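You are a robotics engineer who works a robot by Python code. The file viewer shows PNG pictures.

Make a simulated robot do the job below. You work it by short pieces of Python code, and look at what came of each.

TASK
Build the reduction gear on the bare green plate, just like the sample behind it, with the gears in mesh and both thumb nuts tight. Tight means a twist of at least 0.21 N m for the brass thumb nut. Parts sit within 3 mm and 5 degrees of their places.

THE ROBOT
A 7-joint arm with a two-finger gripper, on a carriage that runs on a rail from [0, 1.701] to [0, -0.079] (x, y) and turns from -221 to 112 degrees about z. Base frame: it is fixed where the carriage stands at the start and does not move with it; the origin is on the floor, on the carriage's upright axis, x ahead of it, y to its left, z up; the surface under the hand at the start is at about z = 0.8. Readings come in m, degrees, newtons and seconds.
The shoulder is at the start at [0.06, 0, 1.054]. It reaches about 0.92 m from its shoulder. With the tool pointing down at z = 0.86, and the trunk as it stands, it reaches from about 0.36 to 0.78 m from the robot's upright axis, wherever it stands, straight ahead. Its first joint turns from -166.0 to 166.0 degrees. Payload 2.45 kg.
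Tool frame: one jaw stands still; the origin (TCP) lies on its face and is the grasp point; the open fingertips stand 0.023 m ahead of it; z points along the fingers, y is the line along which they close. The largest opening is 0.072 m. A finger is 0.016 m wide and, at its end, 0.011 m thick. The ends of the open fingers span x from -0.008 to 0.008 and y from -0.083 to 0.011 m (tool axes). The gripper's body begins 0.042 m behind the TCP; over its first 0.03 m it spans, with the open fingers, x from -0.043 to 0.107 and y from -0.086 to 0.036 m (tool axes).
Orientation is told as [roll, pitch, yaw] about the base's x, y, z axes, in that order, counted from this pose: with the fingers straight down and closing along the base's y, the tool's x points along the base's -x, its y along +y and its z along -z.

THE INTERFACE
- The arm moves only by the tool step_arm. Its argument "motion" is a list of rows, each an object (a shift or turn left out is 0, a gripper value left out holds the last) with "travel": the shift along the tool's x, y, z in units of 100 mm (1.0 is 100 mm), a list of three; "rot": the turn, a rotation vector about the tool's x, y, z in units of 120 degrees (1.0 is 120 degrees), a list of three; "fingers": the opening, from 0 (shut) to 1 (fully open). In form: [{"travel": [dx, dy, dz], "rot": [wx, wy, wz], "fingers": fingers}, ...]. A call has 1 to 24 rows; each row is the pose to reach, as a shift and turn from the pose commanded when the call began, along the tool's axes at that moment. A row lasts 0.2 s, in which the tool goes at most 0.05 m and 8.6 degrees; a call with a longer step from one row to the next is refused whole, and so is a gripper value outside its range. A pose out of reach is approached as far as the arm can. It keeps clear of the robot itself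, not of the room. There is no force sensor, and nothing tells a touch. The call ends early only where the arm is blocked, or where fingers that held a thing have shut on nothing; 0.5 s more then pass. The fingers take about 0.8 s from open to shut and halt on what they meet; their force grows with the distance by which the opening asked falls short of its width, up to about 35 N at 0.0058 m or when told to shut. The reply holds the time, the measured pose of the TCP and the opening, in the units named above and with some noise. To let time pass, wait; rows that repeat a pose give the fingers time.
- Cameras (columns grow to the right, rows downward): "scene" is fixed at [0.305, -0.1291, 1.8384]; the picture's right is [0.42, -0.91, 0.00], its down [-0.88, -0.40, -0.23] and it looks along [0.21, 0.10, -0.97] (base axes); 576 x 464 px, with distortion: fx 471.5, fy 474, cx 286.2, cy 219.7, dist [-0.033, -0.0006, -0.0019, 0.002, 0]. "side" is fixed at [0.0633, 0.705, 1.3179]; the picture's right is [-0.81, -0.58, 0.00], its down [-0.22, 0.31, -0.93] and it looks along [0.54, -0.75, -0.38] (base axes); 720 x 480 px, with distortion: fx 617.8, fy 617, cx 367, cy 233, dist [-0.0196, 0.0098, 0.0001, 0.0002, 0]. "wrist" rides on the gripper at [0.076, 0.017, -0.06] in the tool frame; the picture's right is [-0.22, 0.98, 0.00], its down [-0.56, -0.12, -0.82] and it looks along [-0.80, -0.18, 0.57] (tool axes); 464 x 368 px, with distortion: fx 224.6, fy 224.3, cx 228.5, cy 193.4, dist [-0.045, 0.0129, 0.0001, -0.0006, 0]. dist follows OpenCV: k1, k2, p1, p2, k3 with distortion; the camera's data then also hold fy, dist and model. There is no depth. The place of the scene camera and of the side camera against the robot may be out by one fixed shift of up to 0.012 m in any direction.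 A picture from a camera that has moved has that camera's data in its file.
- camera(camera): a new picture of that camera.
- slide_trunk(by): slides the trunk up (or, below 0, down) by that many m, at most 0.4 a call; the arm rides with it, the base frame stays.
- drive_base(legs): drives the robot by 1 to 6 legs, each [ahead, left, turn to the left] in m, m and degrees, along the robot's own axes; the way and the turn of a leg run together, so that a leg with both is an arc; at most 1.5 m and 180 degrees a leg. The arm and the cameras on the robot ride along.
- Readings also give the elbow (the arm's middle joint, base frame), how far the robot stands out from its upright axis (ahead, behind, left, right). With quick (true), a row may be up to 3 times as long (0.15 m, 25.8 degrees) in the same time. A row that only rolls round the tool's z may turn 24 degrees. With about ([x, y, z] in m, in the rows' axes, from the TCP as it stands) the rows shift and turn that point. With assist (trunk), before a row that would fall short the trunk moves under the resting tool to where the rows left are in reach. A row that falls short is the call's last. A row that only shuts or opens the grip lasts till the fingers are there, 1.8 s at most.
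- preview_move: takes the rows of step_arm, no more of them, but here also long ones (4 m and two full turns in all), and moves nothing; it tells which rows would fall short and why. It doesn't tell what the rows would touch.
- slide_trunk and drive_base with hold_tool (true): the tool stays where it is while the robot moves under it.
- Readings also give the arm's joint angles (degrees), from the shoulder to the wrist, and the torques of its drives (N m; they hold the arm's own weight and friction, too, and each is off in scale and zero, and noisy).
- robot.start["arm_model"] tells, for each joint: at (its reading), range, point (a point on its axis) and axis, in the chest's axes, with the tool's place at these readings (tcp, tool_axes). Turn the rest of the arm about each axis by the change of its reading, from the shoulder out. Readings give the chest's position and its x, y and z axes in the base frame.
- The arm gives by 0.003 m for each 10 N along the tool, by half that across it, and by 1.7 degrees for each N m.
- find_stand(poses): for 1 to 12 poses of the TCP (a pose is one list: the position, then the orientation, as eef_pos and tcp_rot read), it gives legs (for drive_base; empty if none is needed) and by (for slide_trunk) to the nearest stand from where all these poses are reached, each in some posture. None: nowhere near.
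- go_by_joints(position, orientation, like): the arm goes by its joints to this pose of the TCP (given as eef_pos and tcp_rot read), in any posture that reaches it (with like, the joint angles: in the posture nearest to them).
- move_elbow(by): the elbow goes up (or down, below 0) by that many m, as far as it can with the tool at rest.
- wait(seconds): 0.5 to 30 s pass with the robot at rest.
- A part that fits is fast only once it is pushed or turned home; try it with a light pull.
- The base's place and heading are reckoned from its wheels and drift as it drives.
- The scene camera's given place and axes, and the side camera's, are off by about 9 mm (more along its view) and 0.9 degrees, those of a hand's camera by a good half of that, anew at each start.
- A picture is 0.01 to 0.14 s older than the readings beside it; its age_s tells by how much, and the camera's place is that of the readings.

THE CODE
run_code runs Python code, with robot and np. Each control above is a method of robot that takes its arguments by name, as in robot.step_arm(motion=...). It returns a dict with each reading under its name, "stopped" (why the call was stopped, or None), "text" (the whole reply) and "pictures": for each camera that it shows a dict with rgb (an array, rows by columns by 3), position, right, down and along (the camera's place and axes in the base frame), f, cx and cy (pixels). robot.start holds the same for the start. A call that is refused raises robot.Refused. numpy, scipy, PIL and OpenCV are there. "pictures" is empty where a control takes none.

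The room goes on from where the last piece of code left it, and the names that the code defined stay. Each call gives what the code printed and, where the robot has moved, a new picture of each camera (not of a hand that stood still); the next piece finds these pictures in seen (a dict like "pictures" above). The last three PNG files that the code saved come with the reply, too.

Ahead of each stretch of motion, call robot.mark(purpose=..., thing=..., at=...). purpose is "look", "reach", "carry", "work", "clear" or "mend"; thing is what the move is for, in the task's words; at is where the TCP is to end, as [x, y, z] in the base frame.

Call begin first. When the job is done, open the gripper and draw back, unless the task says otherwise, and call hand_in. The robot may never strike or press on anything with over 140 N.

Request:
begin()

```text
The code runs in /workdir/runs/start0.
time: 0.0
eef_pos: [0.5238, -0.0179, 1.1347]
tcp_rot: [0.0, 0.0, 0.0]
gripper_width: 0.0719
joint angles: [-8.3, 17.7, -13.4, 99.7, -16.3, 74.4, -27.3]
joint torques: [-0.57, -12.89, 0.39, -6.87, 0.06, -0.12, -0.29]
elbow: [0.2209, 0.0108, 1.4271]
trunk travel left (down, up): [-0.537, 0.053]
robot x, y, heading: [0.001, 0.0013, -0.1]
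stands out: [0.583, 0.228, 1.911, 0.289]
chest position: [0.0007, -0.0005, 1.0535]
chest axes: [[1.0, 0.0, 0.0], [0.0, 1.0, 0.0], [0.0, 0.0, 1.0]]
at 0 s; pictures: scene, wrist, side
```

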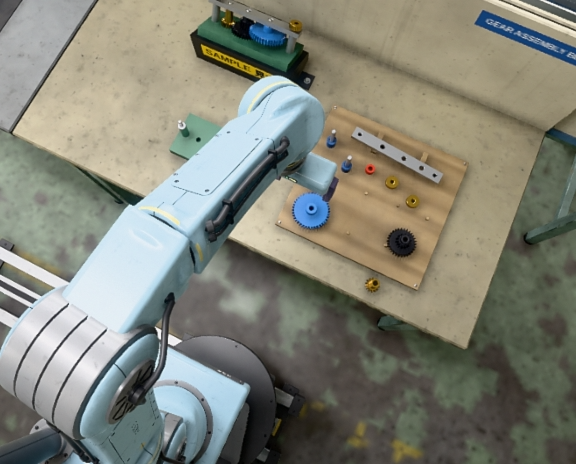

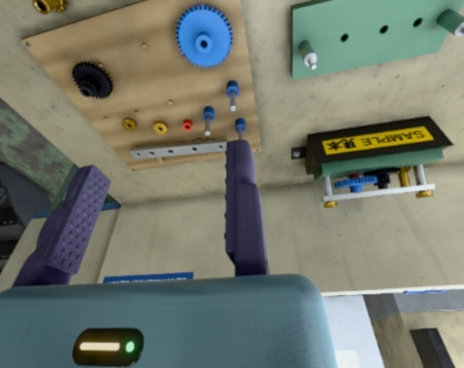

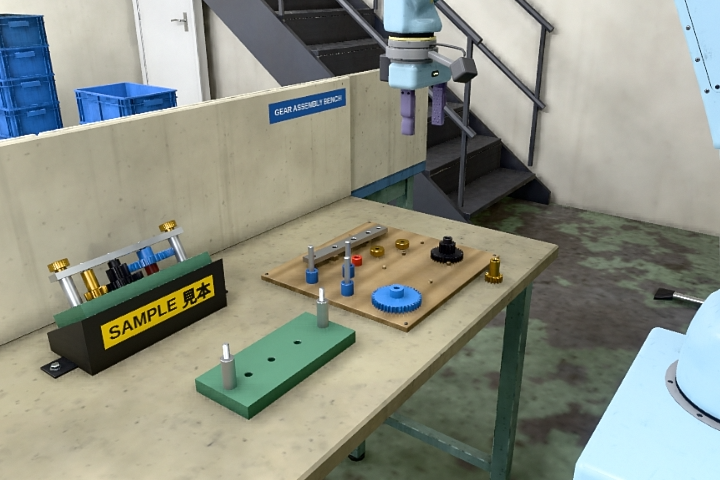

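```python
import cv2, pickle
from PIL import Image
print(robot.start.keys())
for k,v in robot.start.items():
    if k not in('pictures',): print(k, v)
P0=robot.start['pictures']
for c,p in P0.items():
    print(c,{k:(v if k!='rgb' else v.shape) for k,v in p.items()})
def crop(p,box,s,name):
    im=p['rgb'] if isinstance(p,dict) else p
    x0,y0,x1,y1=box
    c=cv2.resize(np.ascontiguousarray(im[y0:y1,x0:x1]),None,fx=s,fy=s,interpolation=cv2.INTER_CUBIC)
    Image.fromarray(c).save(name)
crop(P0['side'],(30,200,250,390),5,'a.png')
crop(P0['side'],(250,205,520,345),4,'b.png')
crop(P0['scene'],(180,0,330,100),7,'c.png')
```

```text
dict_keys(['stopped', 'text', 'time', 'eef_pos', 'tcp_rot', 'gripper_width', 'joint angles', 'joint torques', 'elbow', 'trunk travel left (down, up)', 'robot x, y, heading', 'stands out', 'chest position', 'chest axes', 'pictures', 'arm_model'])
stopped None
text time: 0.0
eef_pos: [0.5238, -0.0179, 1.1347]
tcp_rot: [0.0, 0.0, 0.0]
gripper_width: 0.0719
joint angles: [-8.3, 17.7, -13.4, 99.7, -16.3, 74.4, -27.3]
joint torques: [-0.57, -12.89, 0.39, -6.87, 0.06, -0.12, -0.29]
elbow: [0.2209, 0.0108, 1.4271]
trunk travel left (down, up): [-0.537, 0.053]
robot x, y, heading: [0.001, 0.0013, -0.1]
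stands out: [0.583, 0.228, 1.911, 0.289]
chest position: [0.0007, -0.0005, 1.0535]
chest axes: [[1.0, 0.0, 0.0], [0.0, 1.0, 0.0], [0.0, 0.0, 1.0]]
time 0.0
eef_pos [0.5238, -0.0179, 1.1347]
tcp_rot [0.0, 0.0, 0.0]
gripper_width 0.0719
joint angles [-8.3, 17.7, -13.4, 99.7, -16.3, 74.4, -27.3]
joint torques [-0.57, -12.89, 0.39, -6.87, 0.06, -0.12, -0.29]
elbow [0.2209, 0.0108, 1.4271]
trunk travel left (down, up) [-0.537, 0.053]
robot x, y, heading [0.001, 0.0013, -0.1]
stands out [0.583, 0.228, 1.911, 0.289]
chest position [0.0007, -0.0005, 1.0535]
chest axes [[1.0, 0.0, 0.0], [0.0, 1.0, 0.0], [0.0, 0.0, 1.0]]
arm_model {'at': [-8.28, 17.69, -13.4, 99.69, -16.27, 74.41, -27.34], 'range': [[-164.0, 164.0], [-84.0, 118.0], [-147.0, 147.0], [2.0, 147.0], [-164.0, 164.0], [-164.0, 164.0], [-172.0, 172.0]], 'point': [[0.06, 0.0, -0.1684], [0.06, 0.0, 0.0], [0.0966, 0.0053, 0.116], [0.2185, 0.0141, 0.3754], [0.3279, 0.0046, 0.3626], [0.5232, -0.0178, 0.263], [0.5232, -0.0178, 0.193]], 'axis': [[0.0, 0.0, -1.0], [-0.1441, 0.9896, 0.0], [0.3008, 0.0438, 0.9527], [0.0783, 0.9944, -0.0704], [0.8863, -0.1017, -0.4517], [0.3977, 0.7692, -0.5002], [0.0, -0.0001, -1.0]], 'slides': [False, False, False, False, False, False, False], 'tcp': [0.5232, -0.0178, 0.0814], 'tool_axes': [[-1.0, 0.0, 0.0], [0.0, 1.0, -0.0001], [0.0, -0.0001, -1.0]]}
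scene {'position': array([ 0.305 , -0.1291,  1.8384]), 'right': array([ 0.4154, -0.9096,  0.    ]), 'down': array([-0.8848, -0.4041, -0.2322]), 'along': array([ 0.2112,  0.0965, -0.9727]), 'f': 471.5, 'cx': 286.2, 'cy': 219.7, 'fy': 474.0, 'dist': array([-0.033 , -0.0006, -0.0019,  0.002 ,  0.    ]), 'model': 'radial', 'age_s': 0.096, 'rgb': (464, 576, 3)}
wrist {'position': array([ 4.4700e-01, -6.0000e-04,  1.1961e+00]), 'right': array([ 2.176e-01,  9.760e-01, -5.000e-04]), 'down': array([ 0.5587, -0.1242,  0.82  ]), 'along': array([ 0.8002, -0.1788, -0.5723]), 'f': 224.6, 'cx': 228.5, 'cy': 193.4, 'fy': 224.3, 'dist': array([-0.045 ,  0.0129,  0.0001, -0.0006,  0.    ]), 'model': 'radial', 'age_s': 0.037, 'rgb': (368, 464, 3)}
side {'position': array([0.0633, 0.705 , 1.3179]), 'right': array([-0.8118, -0.5839,  0.    ]), 'down': array([-0.2216,  0.308 , -0.9252]), 'along': array([ 0.5403, -0.7511, -0.3795]), 'f': 617.8, 'cx': 367.0, 'cy': 233.0, 'fy': 617.0, 'dist': array([-0.0196,  0.0098,  0.0001,  0.0002,  0.    ]), 'model': 'radial', 'age_s': 0.071, 'rgb': (480, 720, 3)}
at 0 s; pictures: a.png, b.png, c.png
```

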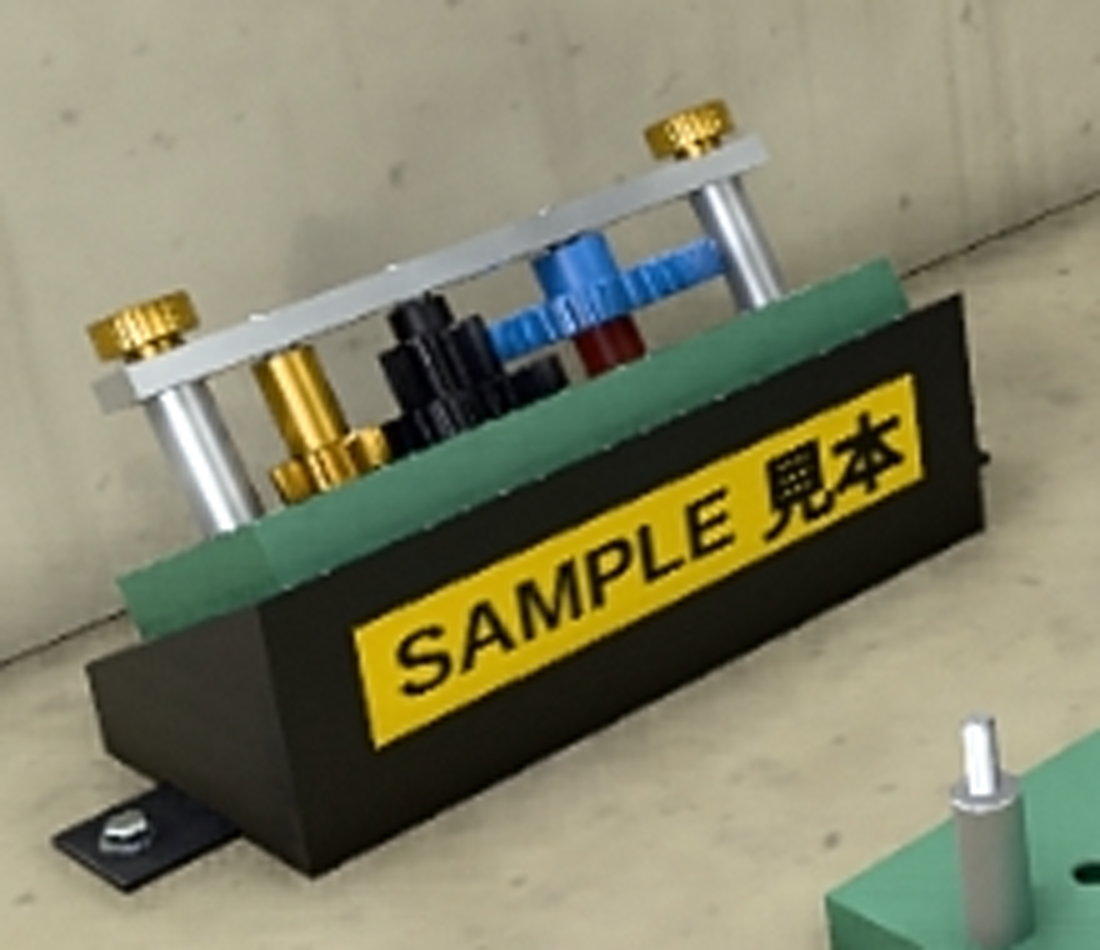

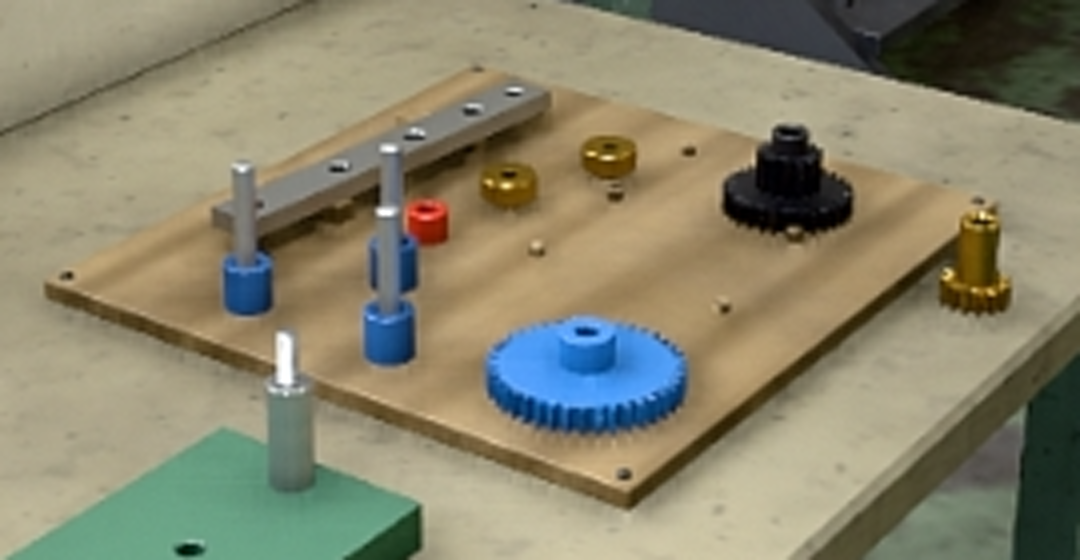

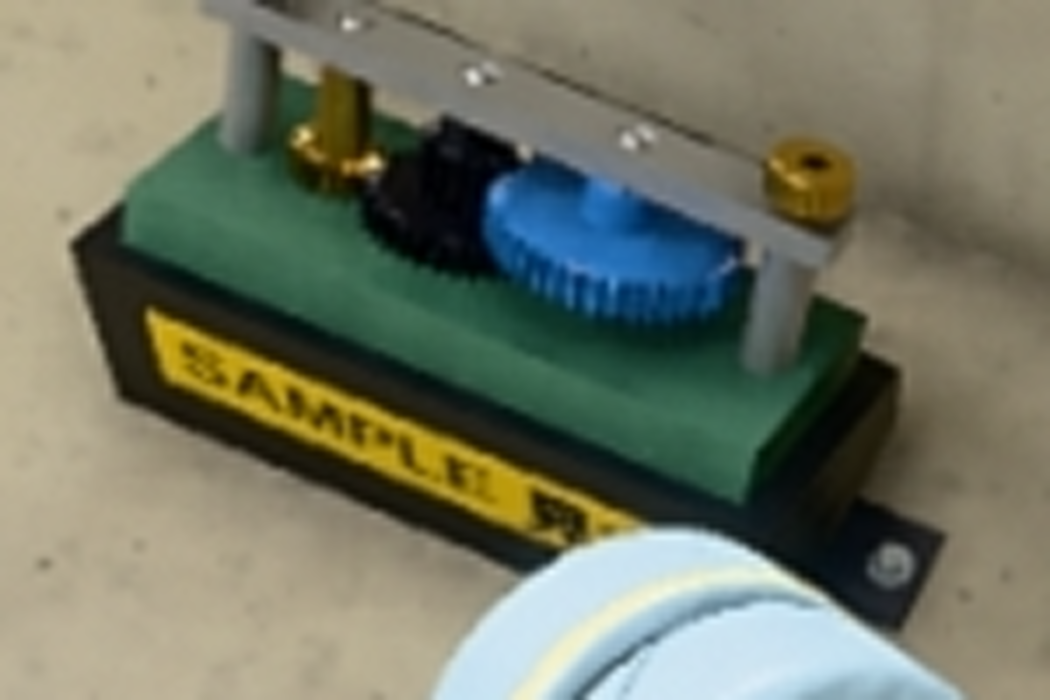

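```python
def avg(cam,n=8):
    ps=[robot.camera(camera=cam)['pictures'][cam] for i in range(n)]
    p=dict(ps[-1]); p['rgb']=np.clip(np.mean([q['rgb'].astype(float) for q in ps],0)+.5,0,255).astype(np.uint8)
    for k in ('position','right','down','along'):
        p[k]=np.mean([q[k] for q in ps],0)
    p['all']=ps
    return p
r=robot.camera(camera='wrist'); print(r['text'])
S0=avg('scene');D0=avg('side');W0=avg('wrist')
for q in W0['all']: print(q['position'],q['along'],q['right'])
crop(S0,(270,95,480,305),5,'a.png')
crop(W0,(10,0,270,180),4,'b.png')
crop(W0,(270,0,464,220),5,'c.png')
print(robot.camera(camera='wrist')['text'])
```

```text
taken
[ 4.4700e-01 -6.0000e-04  1.1961e+00] [ 0.8002 -0.1788 -0.5723] [ 2.176e-01  9.760e-01 -5.000e-04]
[ 4.4700e-01 -6.0000e-04  1.1961e+00] [ 0.8002 -0.1788 -0.5723] [ 2.176e-01  9.760e-01 -5.000e-04]
[ 4.4700e-01 -6.0000e-04  1.1961e+00] [ 0.8002 -0.1788 -0.5723] [ 2.176e-01  9.760e-01 -5.000e-04]
[ 4.4700e-01 -6.0000e-04  1.1961e+00] [ 0.8002 -0.1788 -0.5723] [ 2.176e-01  9.760e-01 -5.000e-04]
[ 4.4700e-01 -6.0000e-04  1.1961e+00] [ 0.8002 -0.1788 -0.5723] [ 2.176e-01  9.760e-01 -5.000e-04]
[ 4.4700e-01 -6.0000e-04  1.1961e+00] [ 0.8002 -0.1788 -0.5723] [ 2.176e-01  9.760e-01 -5.000e-04]
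[ 4.4700e-01 -6.0000e-04  1.1961e+00] [ 0.8002 -0.1788 -0.5723] [ 2.176e-01  9.760e-01 -5.000e-04]
[ 4.4700e-01 -6.0000e-04  1.1961e+00] [ 0.8002 -0.1788 -0.5723] [ 2.176e-01  9.760e-01 -5.000e-04]
taken
at 0 s; pictures: a.png, b.png, c.png
```

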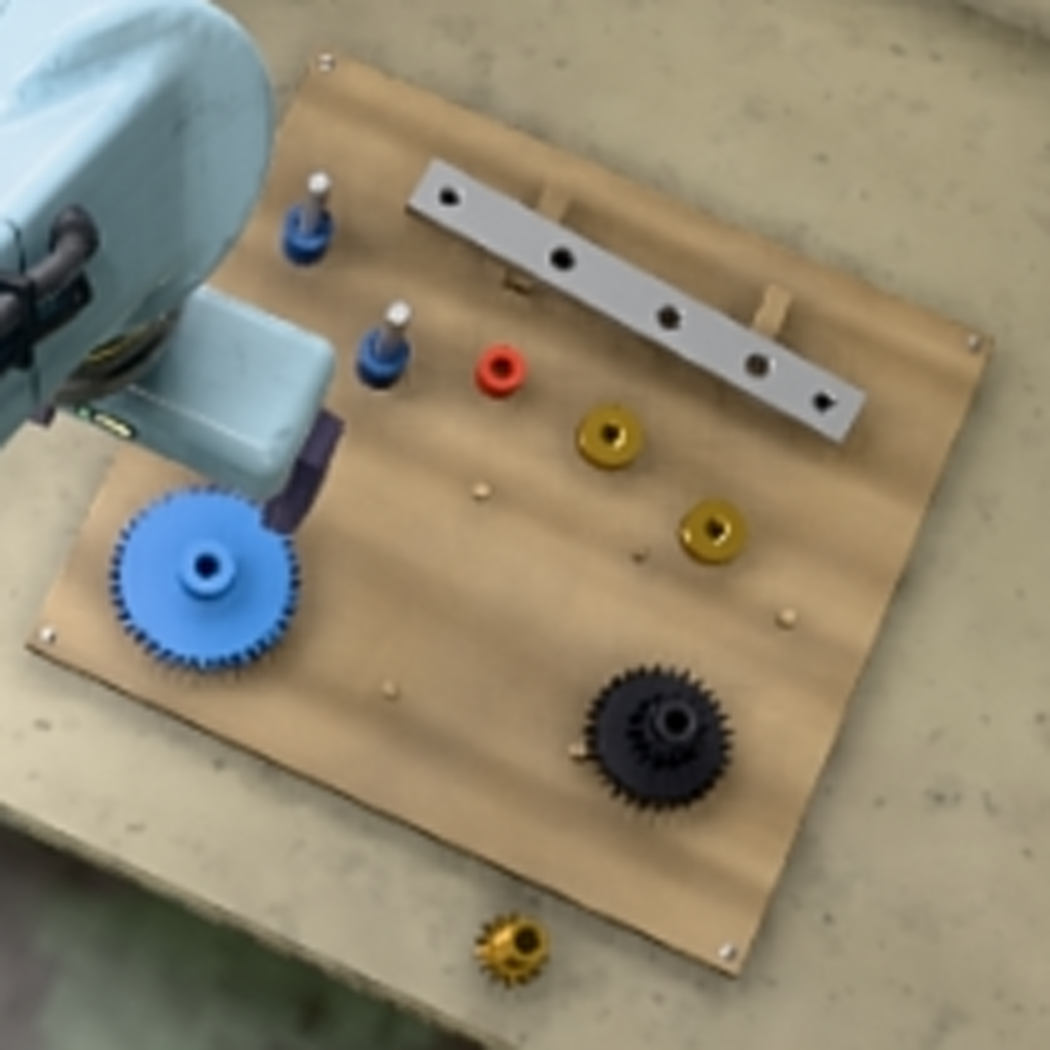

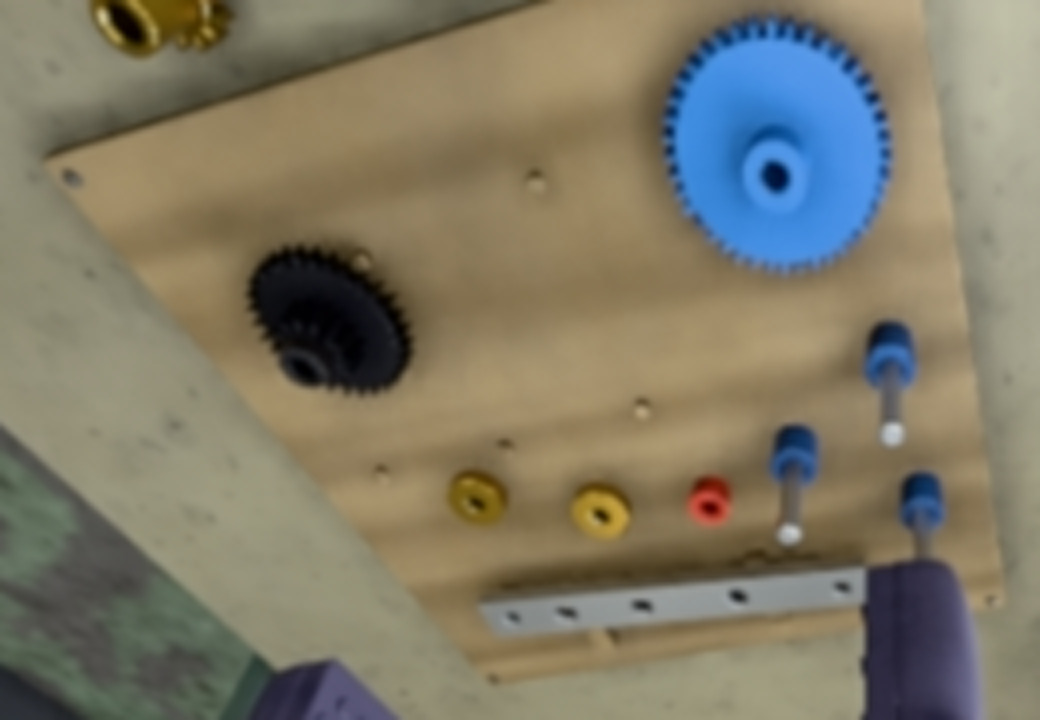

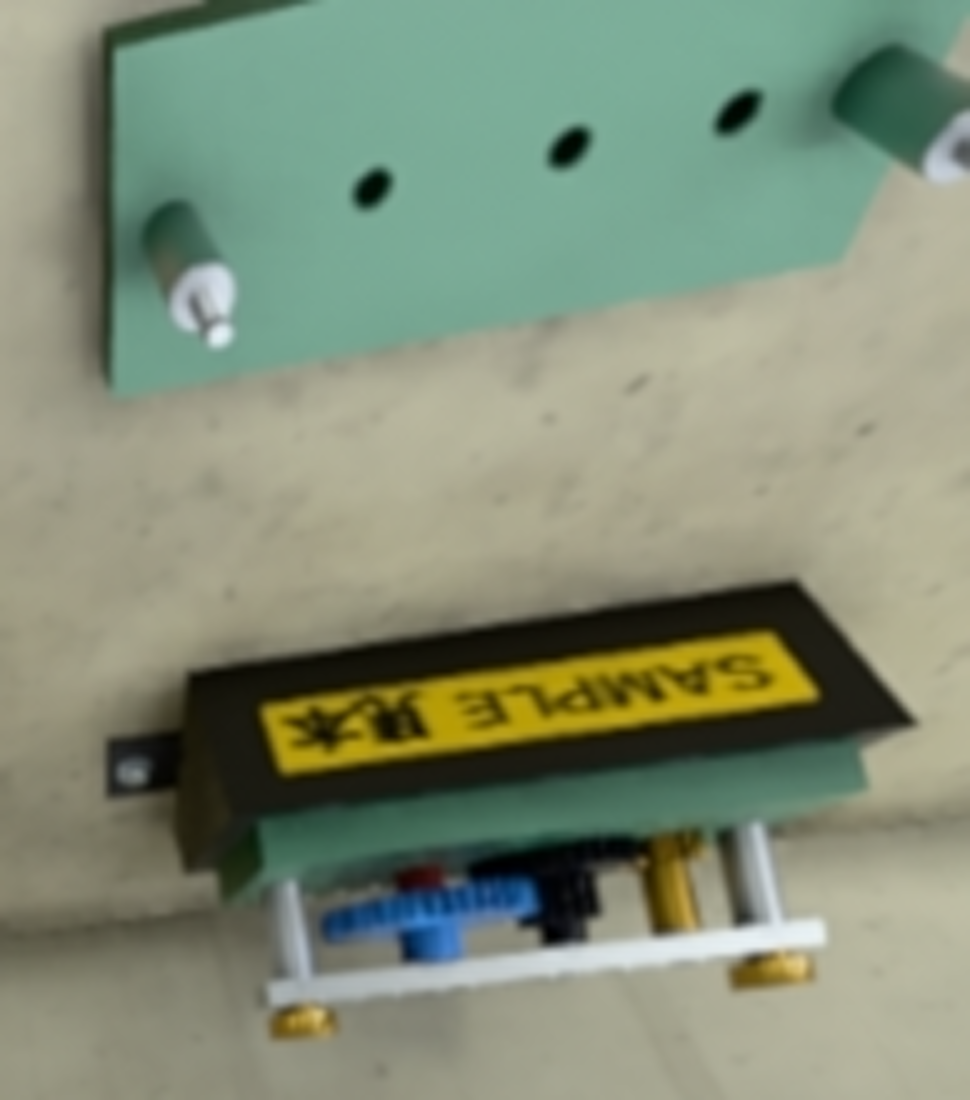

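```python
from scipy.spatial.transform import Rotation as Rot
from scipy.optimize import least_squares
np.set_printoptions(precision=4,suppress=True,linewidth=160)
def camR(p):
    R=np.stack([p['right'],p['down'],p['along']],1); u,s,vt=np.linalg.svd(R); return u@vt
def projc(p,Xc):
    Xc=np.atleast_2d(Xc)
    x=Xc[:,0]/Xc[:,2];y=Xc[:,1]/Xc[:,2];k1,k2,p1,p2,k3=p['dist'];r2=x*x+y*y
    g=1+k1*r2+k2*r2**2+k3*r2**3
    xd=x*g+2*p1*x*y+p2*(r2+2*x*x);yd=y*g+p1*(r2+2*y*y)+2*p2*x*y
    return np.stack([p['f']*xd+p['cx'],p['fy']*yd+p['cy']],1)
def proj(p,X,pose=None):
    R,t=pose if pose is not None else (camR(p),p['position'])
    return projc(p,(np.atleast_2d(X)-t)@R)
def rayc(p,uv):
    K=np.array([[p['f'],0,p['cx']],[0,p['fy'],p['cy']],[0,0,1]])
    n=cv2.undistortPointsIter(np.array(uv,float).reshape(-1,1,2),K,np.array(p['dist']),None,None,(3,50,1e-9)).reshape(-1,2)
    d=np.c_[n,np.ones(len(n))]; return d/np.linalg.norm(d,axis=1)[:,None]
def onz(p,uv,z,pose=None):
    R,t=pose if pose is not None else (camR(p),p['position'])
    d=rayc(p,uv)@R.T
    return (t+d*((z-t[2])/d[:,2])[:,None]).squeeze()
def un(o,s,d): return {k:np.array([o[0]+(v[0]+.5)/s-.5,o[1]+(v[1]+.5)/s-.5]) for k,v in d.items()}
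crop(D0,(185,280,365,425),6,'a.png')
crop(S0,(160,100,240,170),10,'b.png')
print(np.std([q['rgb'].astype(float) for q in W0['all']],0).mean())
```

```text
6.021456923161437
at 0 s; pictures: a.png, b.png
```

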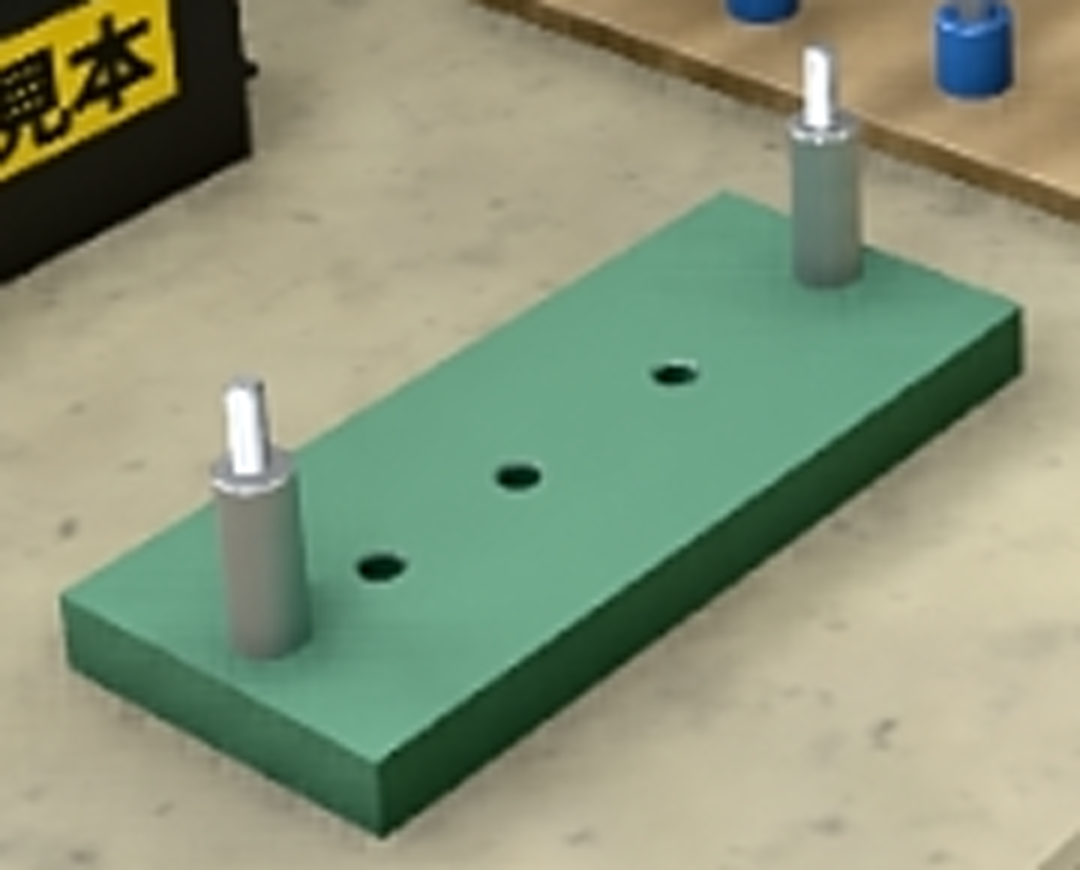

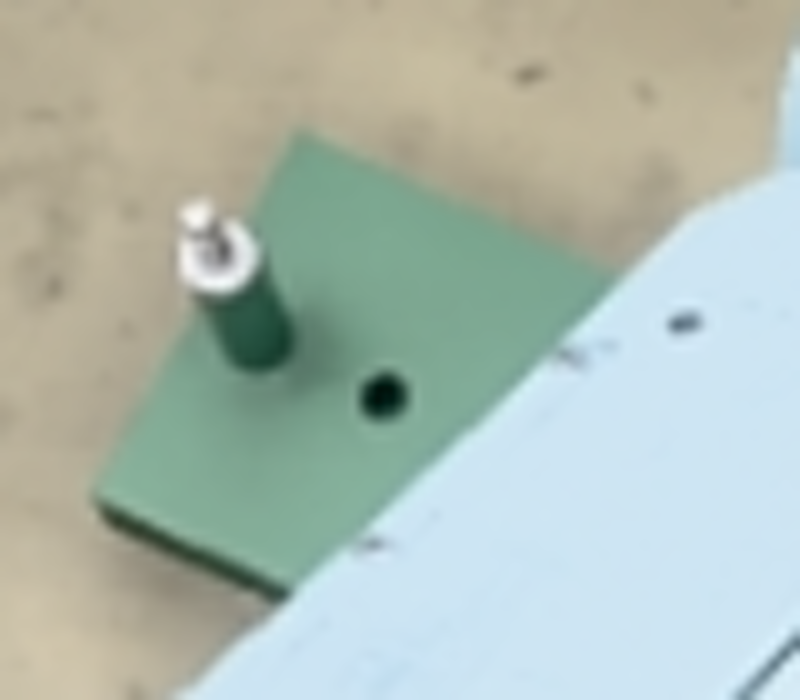

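```python
oS=un((270,95),5,dict(sA=(325,63),sB=(974,343),sC=(727,952),sD=(47,635),b1=(449,196),b2=(562,258),b3=(668,317),b4=(757,365),b5=(822,401),
 sh1=(319,183),sh2=(399,314),sp=(501,367),n1=(610,433),n2=(714,528),blk=(677,720),blu=(207,566),pin=(527,939),p1=(481,490),p2=(640,553),p3=(786,617),p4=(390,689),p5=(577,749)))
oS.update(un((160,100),10,dict(cA=(300,128),cD=(92,494),h1=(384,396),t1=(198,215),u1=(217,254))))
oS.update(un((180,0),7,dict(bolt=(890,564),sn2=(813,163))))
oD=un((250,205),4,dict(sA=(67,275),sB=(477,69),sC=(979,201),sD=(624,473),b2=(340,165),b3=(413,134),b4=(472,109),b5=(514,91),sh1=(243,166),sh2=(390,148),sh3=(387,211),sp=(428,206),
 n1=(509,173),n2=(609,146),blk=(790,130),blu=(587,331),pin=(980,216),p1=(537,246),p2=(616,190),p3=(689,150),p4=(722,305),p5=(795,233)))
oD.update(un((185,280),6,dict(cA=(62,597),cB=(725,189),cC=(1021,307),cD=(381,763),h1=(381,567),h2=(518,476),h3=(674,374),t1=(243,384),u1=(253,470),t2=(818,50),u2=(822,126))))
oW=un((10,0),4,dict(sA=(991,600),sB=(493,679),sC=(71,177),b1=(842,587),b2=(738,596),b3=(642,605),b4=(567,612),b5=(513,617),sh2=(789,533),sh3=(892,433),sp=(710,507),n1=(600,514),n2=(475,501),
 blk=(301,368),blu=(775,176),pin=(120,22),p1=(642,409),p2=(505,445),p3=(381,473),p4=(536,183),p5=(361,262)))
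oW.update(un((270,0),5,dict(cA=(843,260),cB=(112,396),cC=(114,48),h1=(738,112),h2=(569,148),h3=(372,188),t2=(217,333),u2=(203,297),bolt=(133,771))))
views=[(S0,oS,.009,.9),(D0,oD,.009,.9),(W0,oW,.003,.3)]
names=sorted({k for v in views for k in v[1]})
names=[n for n in names if sum(n in v[1] for v in views)>=2]
def tri(rays):
    A=np.zeros((3,3));b=np.zeros(3)
    for t,d in rays:
        M=np.eye(3)-np.outer(d,d);A+=M;b+=M@t
    return np.linalg.solve(A,b)
X0=np.array([tri([(v[0]['position'],camR(v[0])@rayc(v[0],v[1][n])[0]) for v in views if n in v[1]]) for n in names])
def poses(x): return [(camR(v[0])@Rot.from_rotvec(x[6*i:6*i+3]).as_matrix(),v[0]['position']+x[6*i+3:6*i+6]) for i,v in enumerate(views)]
def res(x):
    X=x[18:].reshape(-1,3);r=[]
    for i,(v,ps) in enumerate(zip(views,poses(x))):
        idx=[j for j,n in enumerate(names) if n in v[1]]
        r.append(((proj(v[0],X[idx],ps)-np.array([v[1][names[j]] for j in idx]))/.3).ravel())
        r.append(x[6*i:6*i+3]/np.radians(v[3]));r.append(x[6*i+3:6*i+6]/v[2])
    return np.concatenate(r)
s=least_squares(res,np.r_[np.zeros(18),X0.ravel()],loss='soft_l1')
print(s.cost,s.x[:18].reshape(3,6))
PT=dict(zip(names,s.x[18:].reshape(-1,3)));PS=poses(s.x)
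for n in names: print(n,PT[n],[ (proj(v[0],PT[n],ps)[0]-v[1][n]).round(1).tolist() for v,ps in zip(views,PS) if n in v[1]])
d=lambda a,b:np.linalg.norm((PT[a]-PT[b])[:2])*1000
print([d(*q) for q in [('b1','b2'),('b2','b3'),('b3','b4'),('b4','b5'),('b1','b5')]]);print([d(*q) for q in [('t2','h3'),('h3','h2'),('h2','h1'),('h1','t1'),('t1','t2'),('cA','cB'),('cB','cC')]])
```

```text
18.212582858658873 [[-0.004   0.0037 -0.0104  0.0047  0.0059 -0.0015]
 [-0.0052 -0.0004  0.003   0.0083  0.0077  0.0015]
 [-0.0013  0.0021  0.0002 -0.0012 -0.0013 -0.    ]]
b1 [ 0.7812 -0.0949  0.8271] [[-0.0, -0.1], [-0.1, -0.0]]
b2 [ 0.7742 -0.1534  0.8286] [[-0.2, 0.1], [-0.1, 0.1], [-0.2, 0.2]]
b3 [ 0.7697 -0.2084  0.8273] [[0.1, -0.1], [0.2, 0.0], [0.2, 0.0]]
b4 [ 0.7656 -0.2535  0.8268] [[-0.0, -0.0], [0.0, 0.0], [-0.0, 0.1]]
b5 [ 0.7621 -0.2863  0.8269] [[-0.1, 0.0], [-0.1, 0.0], [-0.1, 0.1]]
blk [ 0.5921 -0.2777  0.8491] [[-0.0, 0.1], [0.2, -0.0], [0.1, 0.1]]
blu [ 0.5727 -0.067   0.8348] [[0.1, -0.1], [-0.1, -0.0], [-0.1, -0.2]]
bolt [0.8647 0.0752 0.8051] [[0.0, 0.0], [0.0, 0.0]]
cA [0.6644 0.2877 0.8192] [[-0.4, -0.0], [-0.1, -0.1], [-0.2, -0.1]]
cB [0.6634 0.0618 0.8188] [[0.1, 0.1], [0.1, 0.1]]
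cC [0.5635 0.0623 0.8178] [[0.1, 0.0], [0.0, 0.1]]
cD [0.5634 0.2874 0.8195] [[0.0, 0.2], [-0.1, -0.0]]
h1 [0.6144 0.2376 0.8188] [[0.3, -0.1], [0.0, 0.0], [0.1, -0.1]]
h2 [0.6144 0.1929 0.8187] [[0.0, 0.0], [0.0, 0.1]]
h3 [0.614  0.1381 0.8185] [[0.1, 0.0], [0.0, 0.1]]
n1 [ 0.7089 -0.2055  0.8223] [[-0.0, 0.1], [-0.0, 0.0], [-0.0, 0.1]]
n2 [ 0.6879 -0.2648  0.8211] [[-0.0, 0.2], [0.1, 0.0], [0.2, 0.3]]
p1 [ 0.6635 -0.1635  0.8114] [[-0.0, 0.0], [-0.1, -0.0], [-0.1, -0.0]]
p2 [ 0.6672 -0.2393  0.8109] [[-0.3, -0.2], [0.1, 0.3], [-0.4, 0.3]]
p3 [ 0.6686 -0.3115  0.8076] [[0.1, 0.1], [-0.1, -0.1], [0.1, -0.1]]
p4 [ 0.5624 -0.1628  0.8103] [[0.2, -0.1], [-0.3, -0.1], [-0.0, -0.3]]
p5 [ 0.5725 -0.249   0.8106] [[0.3, 0.1], [-0.3, -0.2], [0.1, -0.5]]
pin [ 0.4807 -0.256   0.8409] [[-0.2, -0.0], [0.3, 0.1], [-0.0, 0.2]]
sA [ 0.8267 -0.0153  0.8091] [[0.2, -0.0], [0.1, 0.0], [0.3, -0.0]]
sB [ 0.8277 -0.3444  0.8064] [[0.1, 0.2], [-0.1, -0.3], [0.2, -0.3]]
sC [ 0.5191 -0.3427  0.8062] [[0.2, -0.2], [0.0, -0.1], [0.0, -0.2]]
sD [ 0.5197 -0.0139  0.8099] [[0.0, -0.0], [0.0, 0.0]]
sh1 [ 0.7392 -0.0425  0.8771] [[-0.0, -0.1], [0.1, 0.0]]
sh2 [ 0.6994 -0.0978  0.8762] [[-0.1, -0.3], [0.1, 0.0], [-0.1, -0.1]]
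sh3 [ 0.6586 -0.0419  0.877 ] [[-0.1, -0.0], [-0.0, -0.1]]
sp [ 0.7163 -0.1483  0.8237] [[-0.2, -0.0], [-0.0, 0.1], [-0.2, 0.1]]
t1 [0.6143 0.271  0.8852] [[-0.0, -0.1], [0.1, 0.0]]
t2 [0.614  0.0789 0.8834] [[0.2, 0.1], [0.1, 0.1]]
u1 [0.6141 0.2713 0.8637] [[0.0, 0.2], [-0.1, -0.0]]
u2 [0.6138 0.0795 0.8622] [[-0.2, -0.1], [-0.1, -0.1]]
[np.float64(58.88500753386271), np.float64(55.148726882996655), np.float64(45.29692613396836), np.float64(33.02974134143952), np.float64(192.33818747205456)]
[np.float64(59.15987461163767), np.float64(54.81339670241646), np.float64(44.691613776003855), np.float64(33.487594166466266), np.float64(192.1509266374847), np.float64(225.90162320973343), np.float64(99.89725820418131)]
at 0 s; pictures: none, as the robot has not moved
```

```python
print(r.keys())
R0=np.diag([-1.,1,-1])
def Ry(yaw,roll=0,pitch=0): return Rot.from_euler('xyz',[roll,pitch,yaw],degrees=True).as_matrix()@R0
AM=robot.start['arm_model']
def fk(q):
    p=np.array(AM['tcp'],float);R=np.array(AM['tool_axes'],float).T
    for i in range(6,-1,-1):
        a=np.array(AM['axis'][i],float);a/=np.linalg.norm(a);o=np.array(AM['point'][i])
        M=Rot.from_rotvec(a*np.radians(q[i]-AM['at'][i])).as_matrix()
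        p=o+M@(p-o);R=M@R
    return p,R
CMD=dict(p=np.array([0.5232,-0.0178,1.1354]),R=R0.copy(),g=0.072)
def rows_for(pl,base=None):
    b=base or CMD;rows=[]
    for p,R,g in pl:
        row=dict(travel=(b['R'].T@(np.array(p)-b['p'])/.1).tolist(),rot=(np.degrees(Rot.from_matrix(b['R'].T@R).as_rotvec())/120).tolist())
        if g is not None: row['fingers']=float(np.clip(g/.072,0,1))
        rows.append(row)
    return rows
for pl in ([([0.761,-0.19,0.90],Ry(84),None),([0.761,-0.19,0.835],Ry(84),None)],[([0.739,-0.038,0.93],Ry(0),None),([0.739,-0.038,0.877],Ry(0),None)]):
    print(robot.preview_move(motion=rows_for(pl))['text'])
print(robot.find_stand(poses=[[0.761,-0.19,0.835,0,0,84],[0.624,0.175,0.88,0,0,-90],[0.614,0.28,0.89,0,0,0],[0.48,-0.25,0.84,0,0,0]])['text'])
crop(W0,(0,120,300,300),4,'a.png');crop(D0,(370,30,490,150),8,'b.png')
```

```text
dict_keys(['stopped', 'text', 'taken', 'pictures'])
every row is in reach
every row is in reach
legs: None
by: None
at 0 s; pictures: scene, wrist, side, a.png, b.png
```

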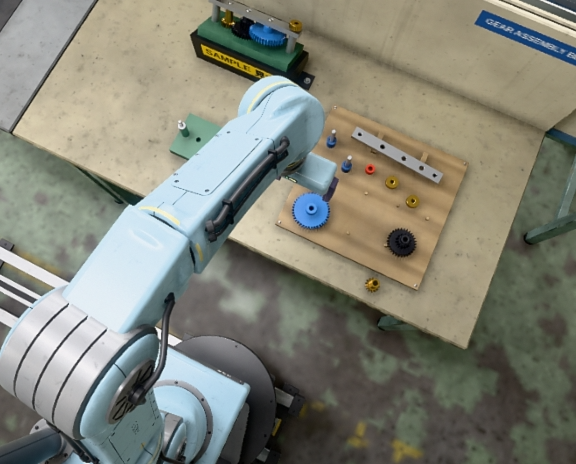

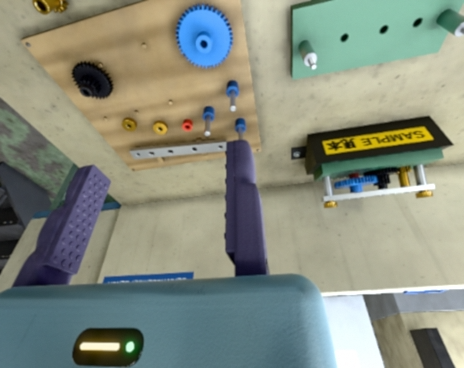

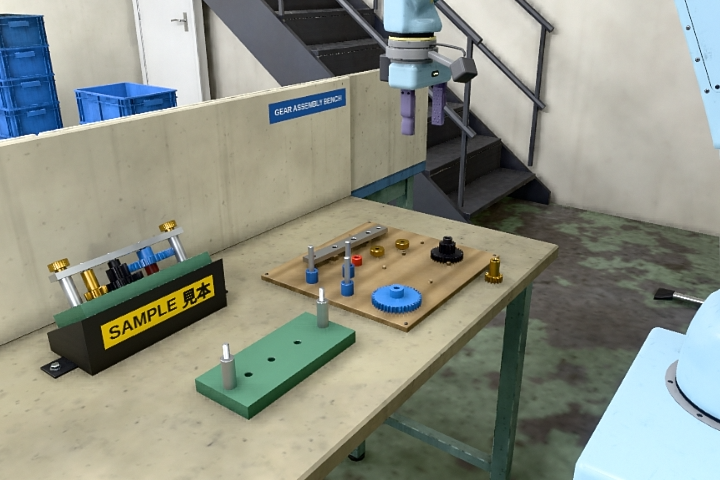

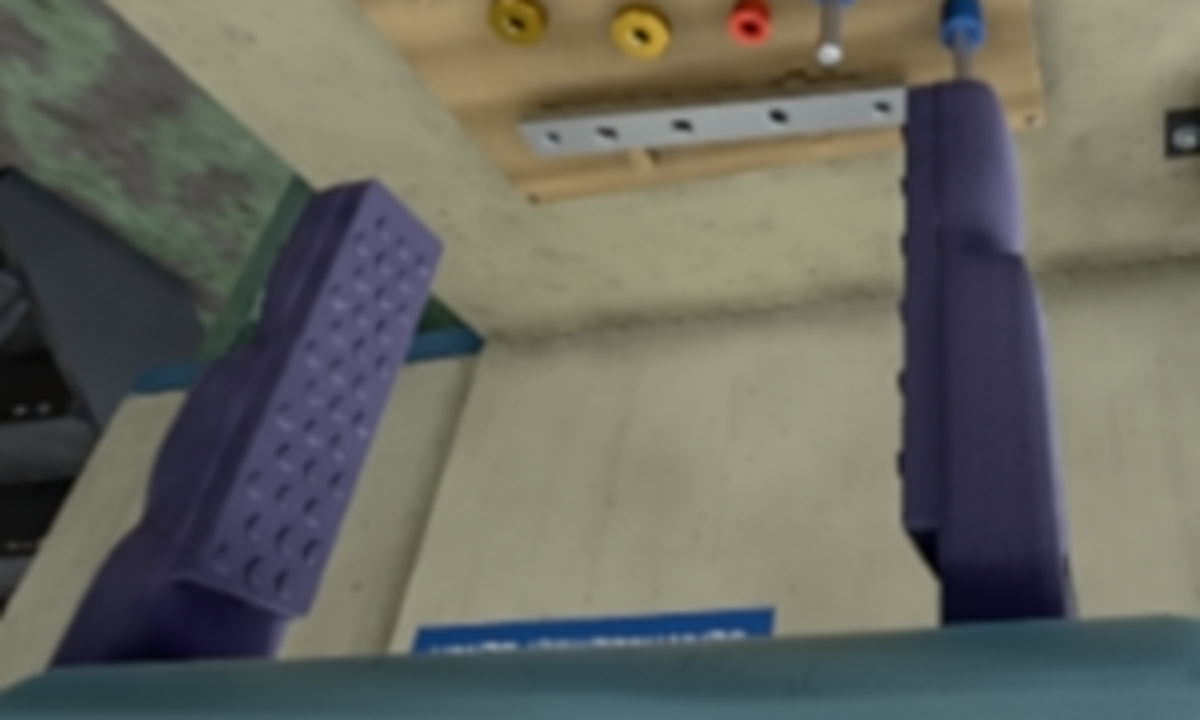

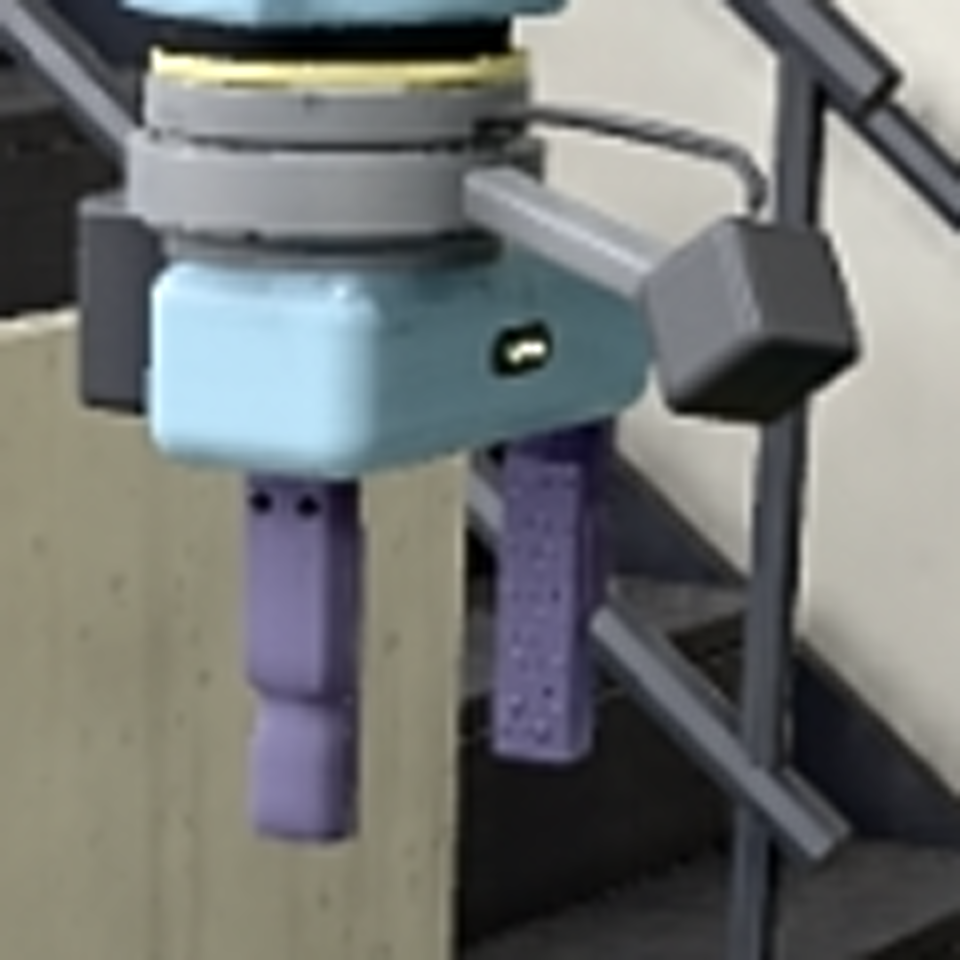

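```python
from scipy.spatial.transform import Slerp
LOG=[];V={}
def send(pl,quiet=False,**kw):
    out=None
    for i in range(0,len(pl),24):
        ch=pl[i:i+24]
        out=robot.step_arm(motion=rows_for(ch),**kw)
        CMD['p']=np.array(ch[-1][0],float);CMD['R']=ch[-1][1]
        for q in ch:
            if q[2] is not None: CMD['g']=q[2]
        LOG.append(dict(cmd=dict(CMD),out={k:v for k,v in out.items() if k!='pictures'}))
        if out['stopped']: print('STOPPED',out['text']);break
    if not quiet: rep(out)
    return out
def rep(o):
    p,R=fk(o['joint angles'])
    print('t',o['time'],'cmd',CMD['p'],'eef',o['eef_pos'],o['tcp_rot'],'g',o['gripper_width'],'\n  q',o['joint angles'],'tau',o['joint torques'],'\n  fk',p+[0,0,1.054+0.053-o['trunk travel left (down, up)'][1]],Rot.from_matrix(R@R0.T).as_euler('xyz',degrees=True).round(2),'trunk',o['trunk travel left (down, up)'])
def path(wps,R=None,g=None,v=.035,acc=.012,blend=.025,rs=(0,1),gs=(0,.7),w=8.0,vend=None):
    # polyline with rounded corners, trapezoid speed
    P=[CMD['p']]+[np.array(q,float) for q in wps];pts=[P[0]]
    for i in range(1,len(P)-1):
        a,b,c=P[i-1],P[i],P[i+1];la=np.linalg.norm(b-a);lc=np.linalg.norm(c-b)
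        ra=min(blend,la*.5);rc=min(blend,lc*.5)
        A=b+(a-b)/la*ra;C=b+(c-b)/lc*rc
        pts+=[(1-t)**2*A+2*t*(1-t)*b+t*t*C for t in np.linspace(0,1,15)]
    pts=np.array(pts+[P[-1]]);S=np.r_[0,np.cumsum(np.linalg.norm(np.diff(pts,axis=0),axis=1))];L=max(S[-1],1e-9)
    R=CMD['R'] if R is None else R
    rv=Rot.from_matrix(R@CMD['R'].T).as_rotvec() if np.ndim(R)==2 else np.array([0,0,np.radians(R)])
    n=1
    while True:
        k=np.arange(n);st=np.minimum(np.minimum((k+.7)*acc,(n-k-.3)*acc),v)
        u=np.cumsum(st)/st.sum();ur=np.clip((u-rs[0])/(rs[1]-rs[0]),0,1)
        if st.sum()>=L and np.diff(np.r_[0,ur]).max()*np.degrees(np.linalg.norm(rv))<=w: break
        n+=1
    pl=[]
    for a,b in zip(u,ur):
        p=np.array([np.interp(a*L,S,pts[:,j]) for j in range(3)])
        gg=None if (g is None or a<gs[0]) else g
        pl.append((p,Rot.from_rotvec(rv*b).as_matrix()@CMD['R'],gg))
    return pl
def go(*wps,quiet=False,**kw): return send(path(wps,**kw),quiet=quiet)
def grip(g): return send([(CMD['p'],CMD['R'],g)])
def look(name,n=12,fixed=False):
    w=avg('wrist',n);del w['all'];w['cmd']=dict(CMD);w['out']=LOG[-1]['out'];V[name]=w
    if fixed:
        for c in('side','scene'):
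            w[c]=avg(c,8);del w[c]['all']
    print(name,'cam in cmd tool',CMD['R'].T@(w['position']-CMD['p']),np.degrees(Rot.from_matrix((CMD['R'].T@camR(w))@(R0.T@camR(W0)).T).as_rotvec()).round(3))
    return w
W0['cmd']=dict(CMD);W0['out']={k:v for k,v in robot.start.items() if k!='pictures'};V['w0']=W0
robot.mark(purpose='reach',thing='first shaft',at=[0.6586,-0.0375,0.879])
go([0.60,-0.029,1.03],g=0.03);look('w1',fixed=True)
go([0.6586,-0.036,0.945]);look('w2',fixed=True)
crop(V['w1'],(0,0,464,280),3,'a.png');crop(V['w2'],(0,0,464,280),3,'b.png')
```

```text
t 1.9 cmd [ 0.6   -0.029  1.03 ] eef [0.6005, -0.0295, 1.0296] [0.0, 0.1, 0.0] g 0.0306 
  q [-4.7, 34.0, -11.6, 92.5, -9.3, 63.7, -26.9] tau [-0.7, -16.6, -0.43, -6.01, 0.13, -0.2, -0.31] 
  fk [ 0.5999 -0.0288  1.0296] [0.01 0.07 0.02] trunk [-0.537, 0.053]
w1 cam in cmd tool [ 0.0762  0.0175 -0.0593] [-0.043  0.18   0.044]
t 3.6 cmd [ 0.6586 -0.036   0.945 ] eef [0.6585, -0.0364, 0.9449] [0.0, 0.0, 0.0] g 0.0306 
  q [-2.4, 47.6, -10.0, 81.9, -6.7, 60.0, -26.4] tau [-0.41, -18.34, -0.26, -5.87, 0.07, -0.23, -0.28] 
  fk [ 0.6585 -0.0364  0.9451] [-0.04 -0.    0.01] trunk [-0.537, 0.053]
w2 cam in cmd tool [ 0.0773  0.0168 -0.0603] [-0.015  0.165 -0.134]
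at 4 s; pictures: scene, wrist, side, a.png, b.png
```

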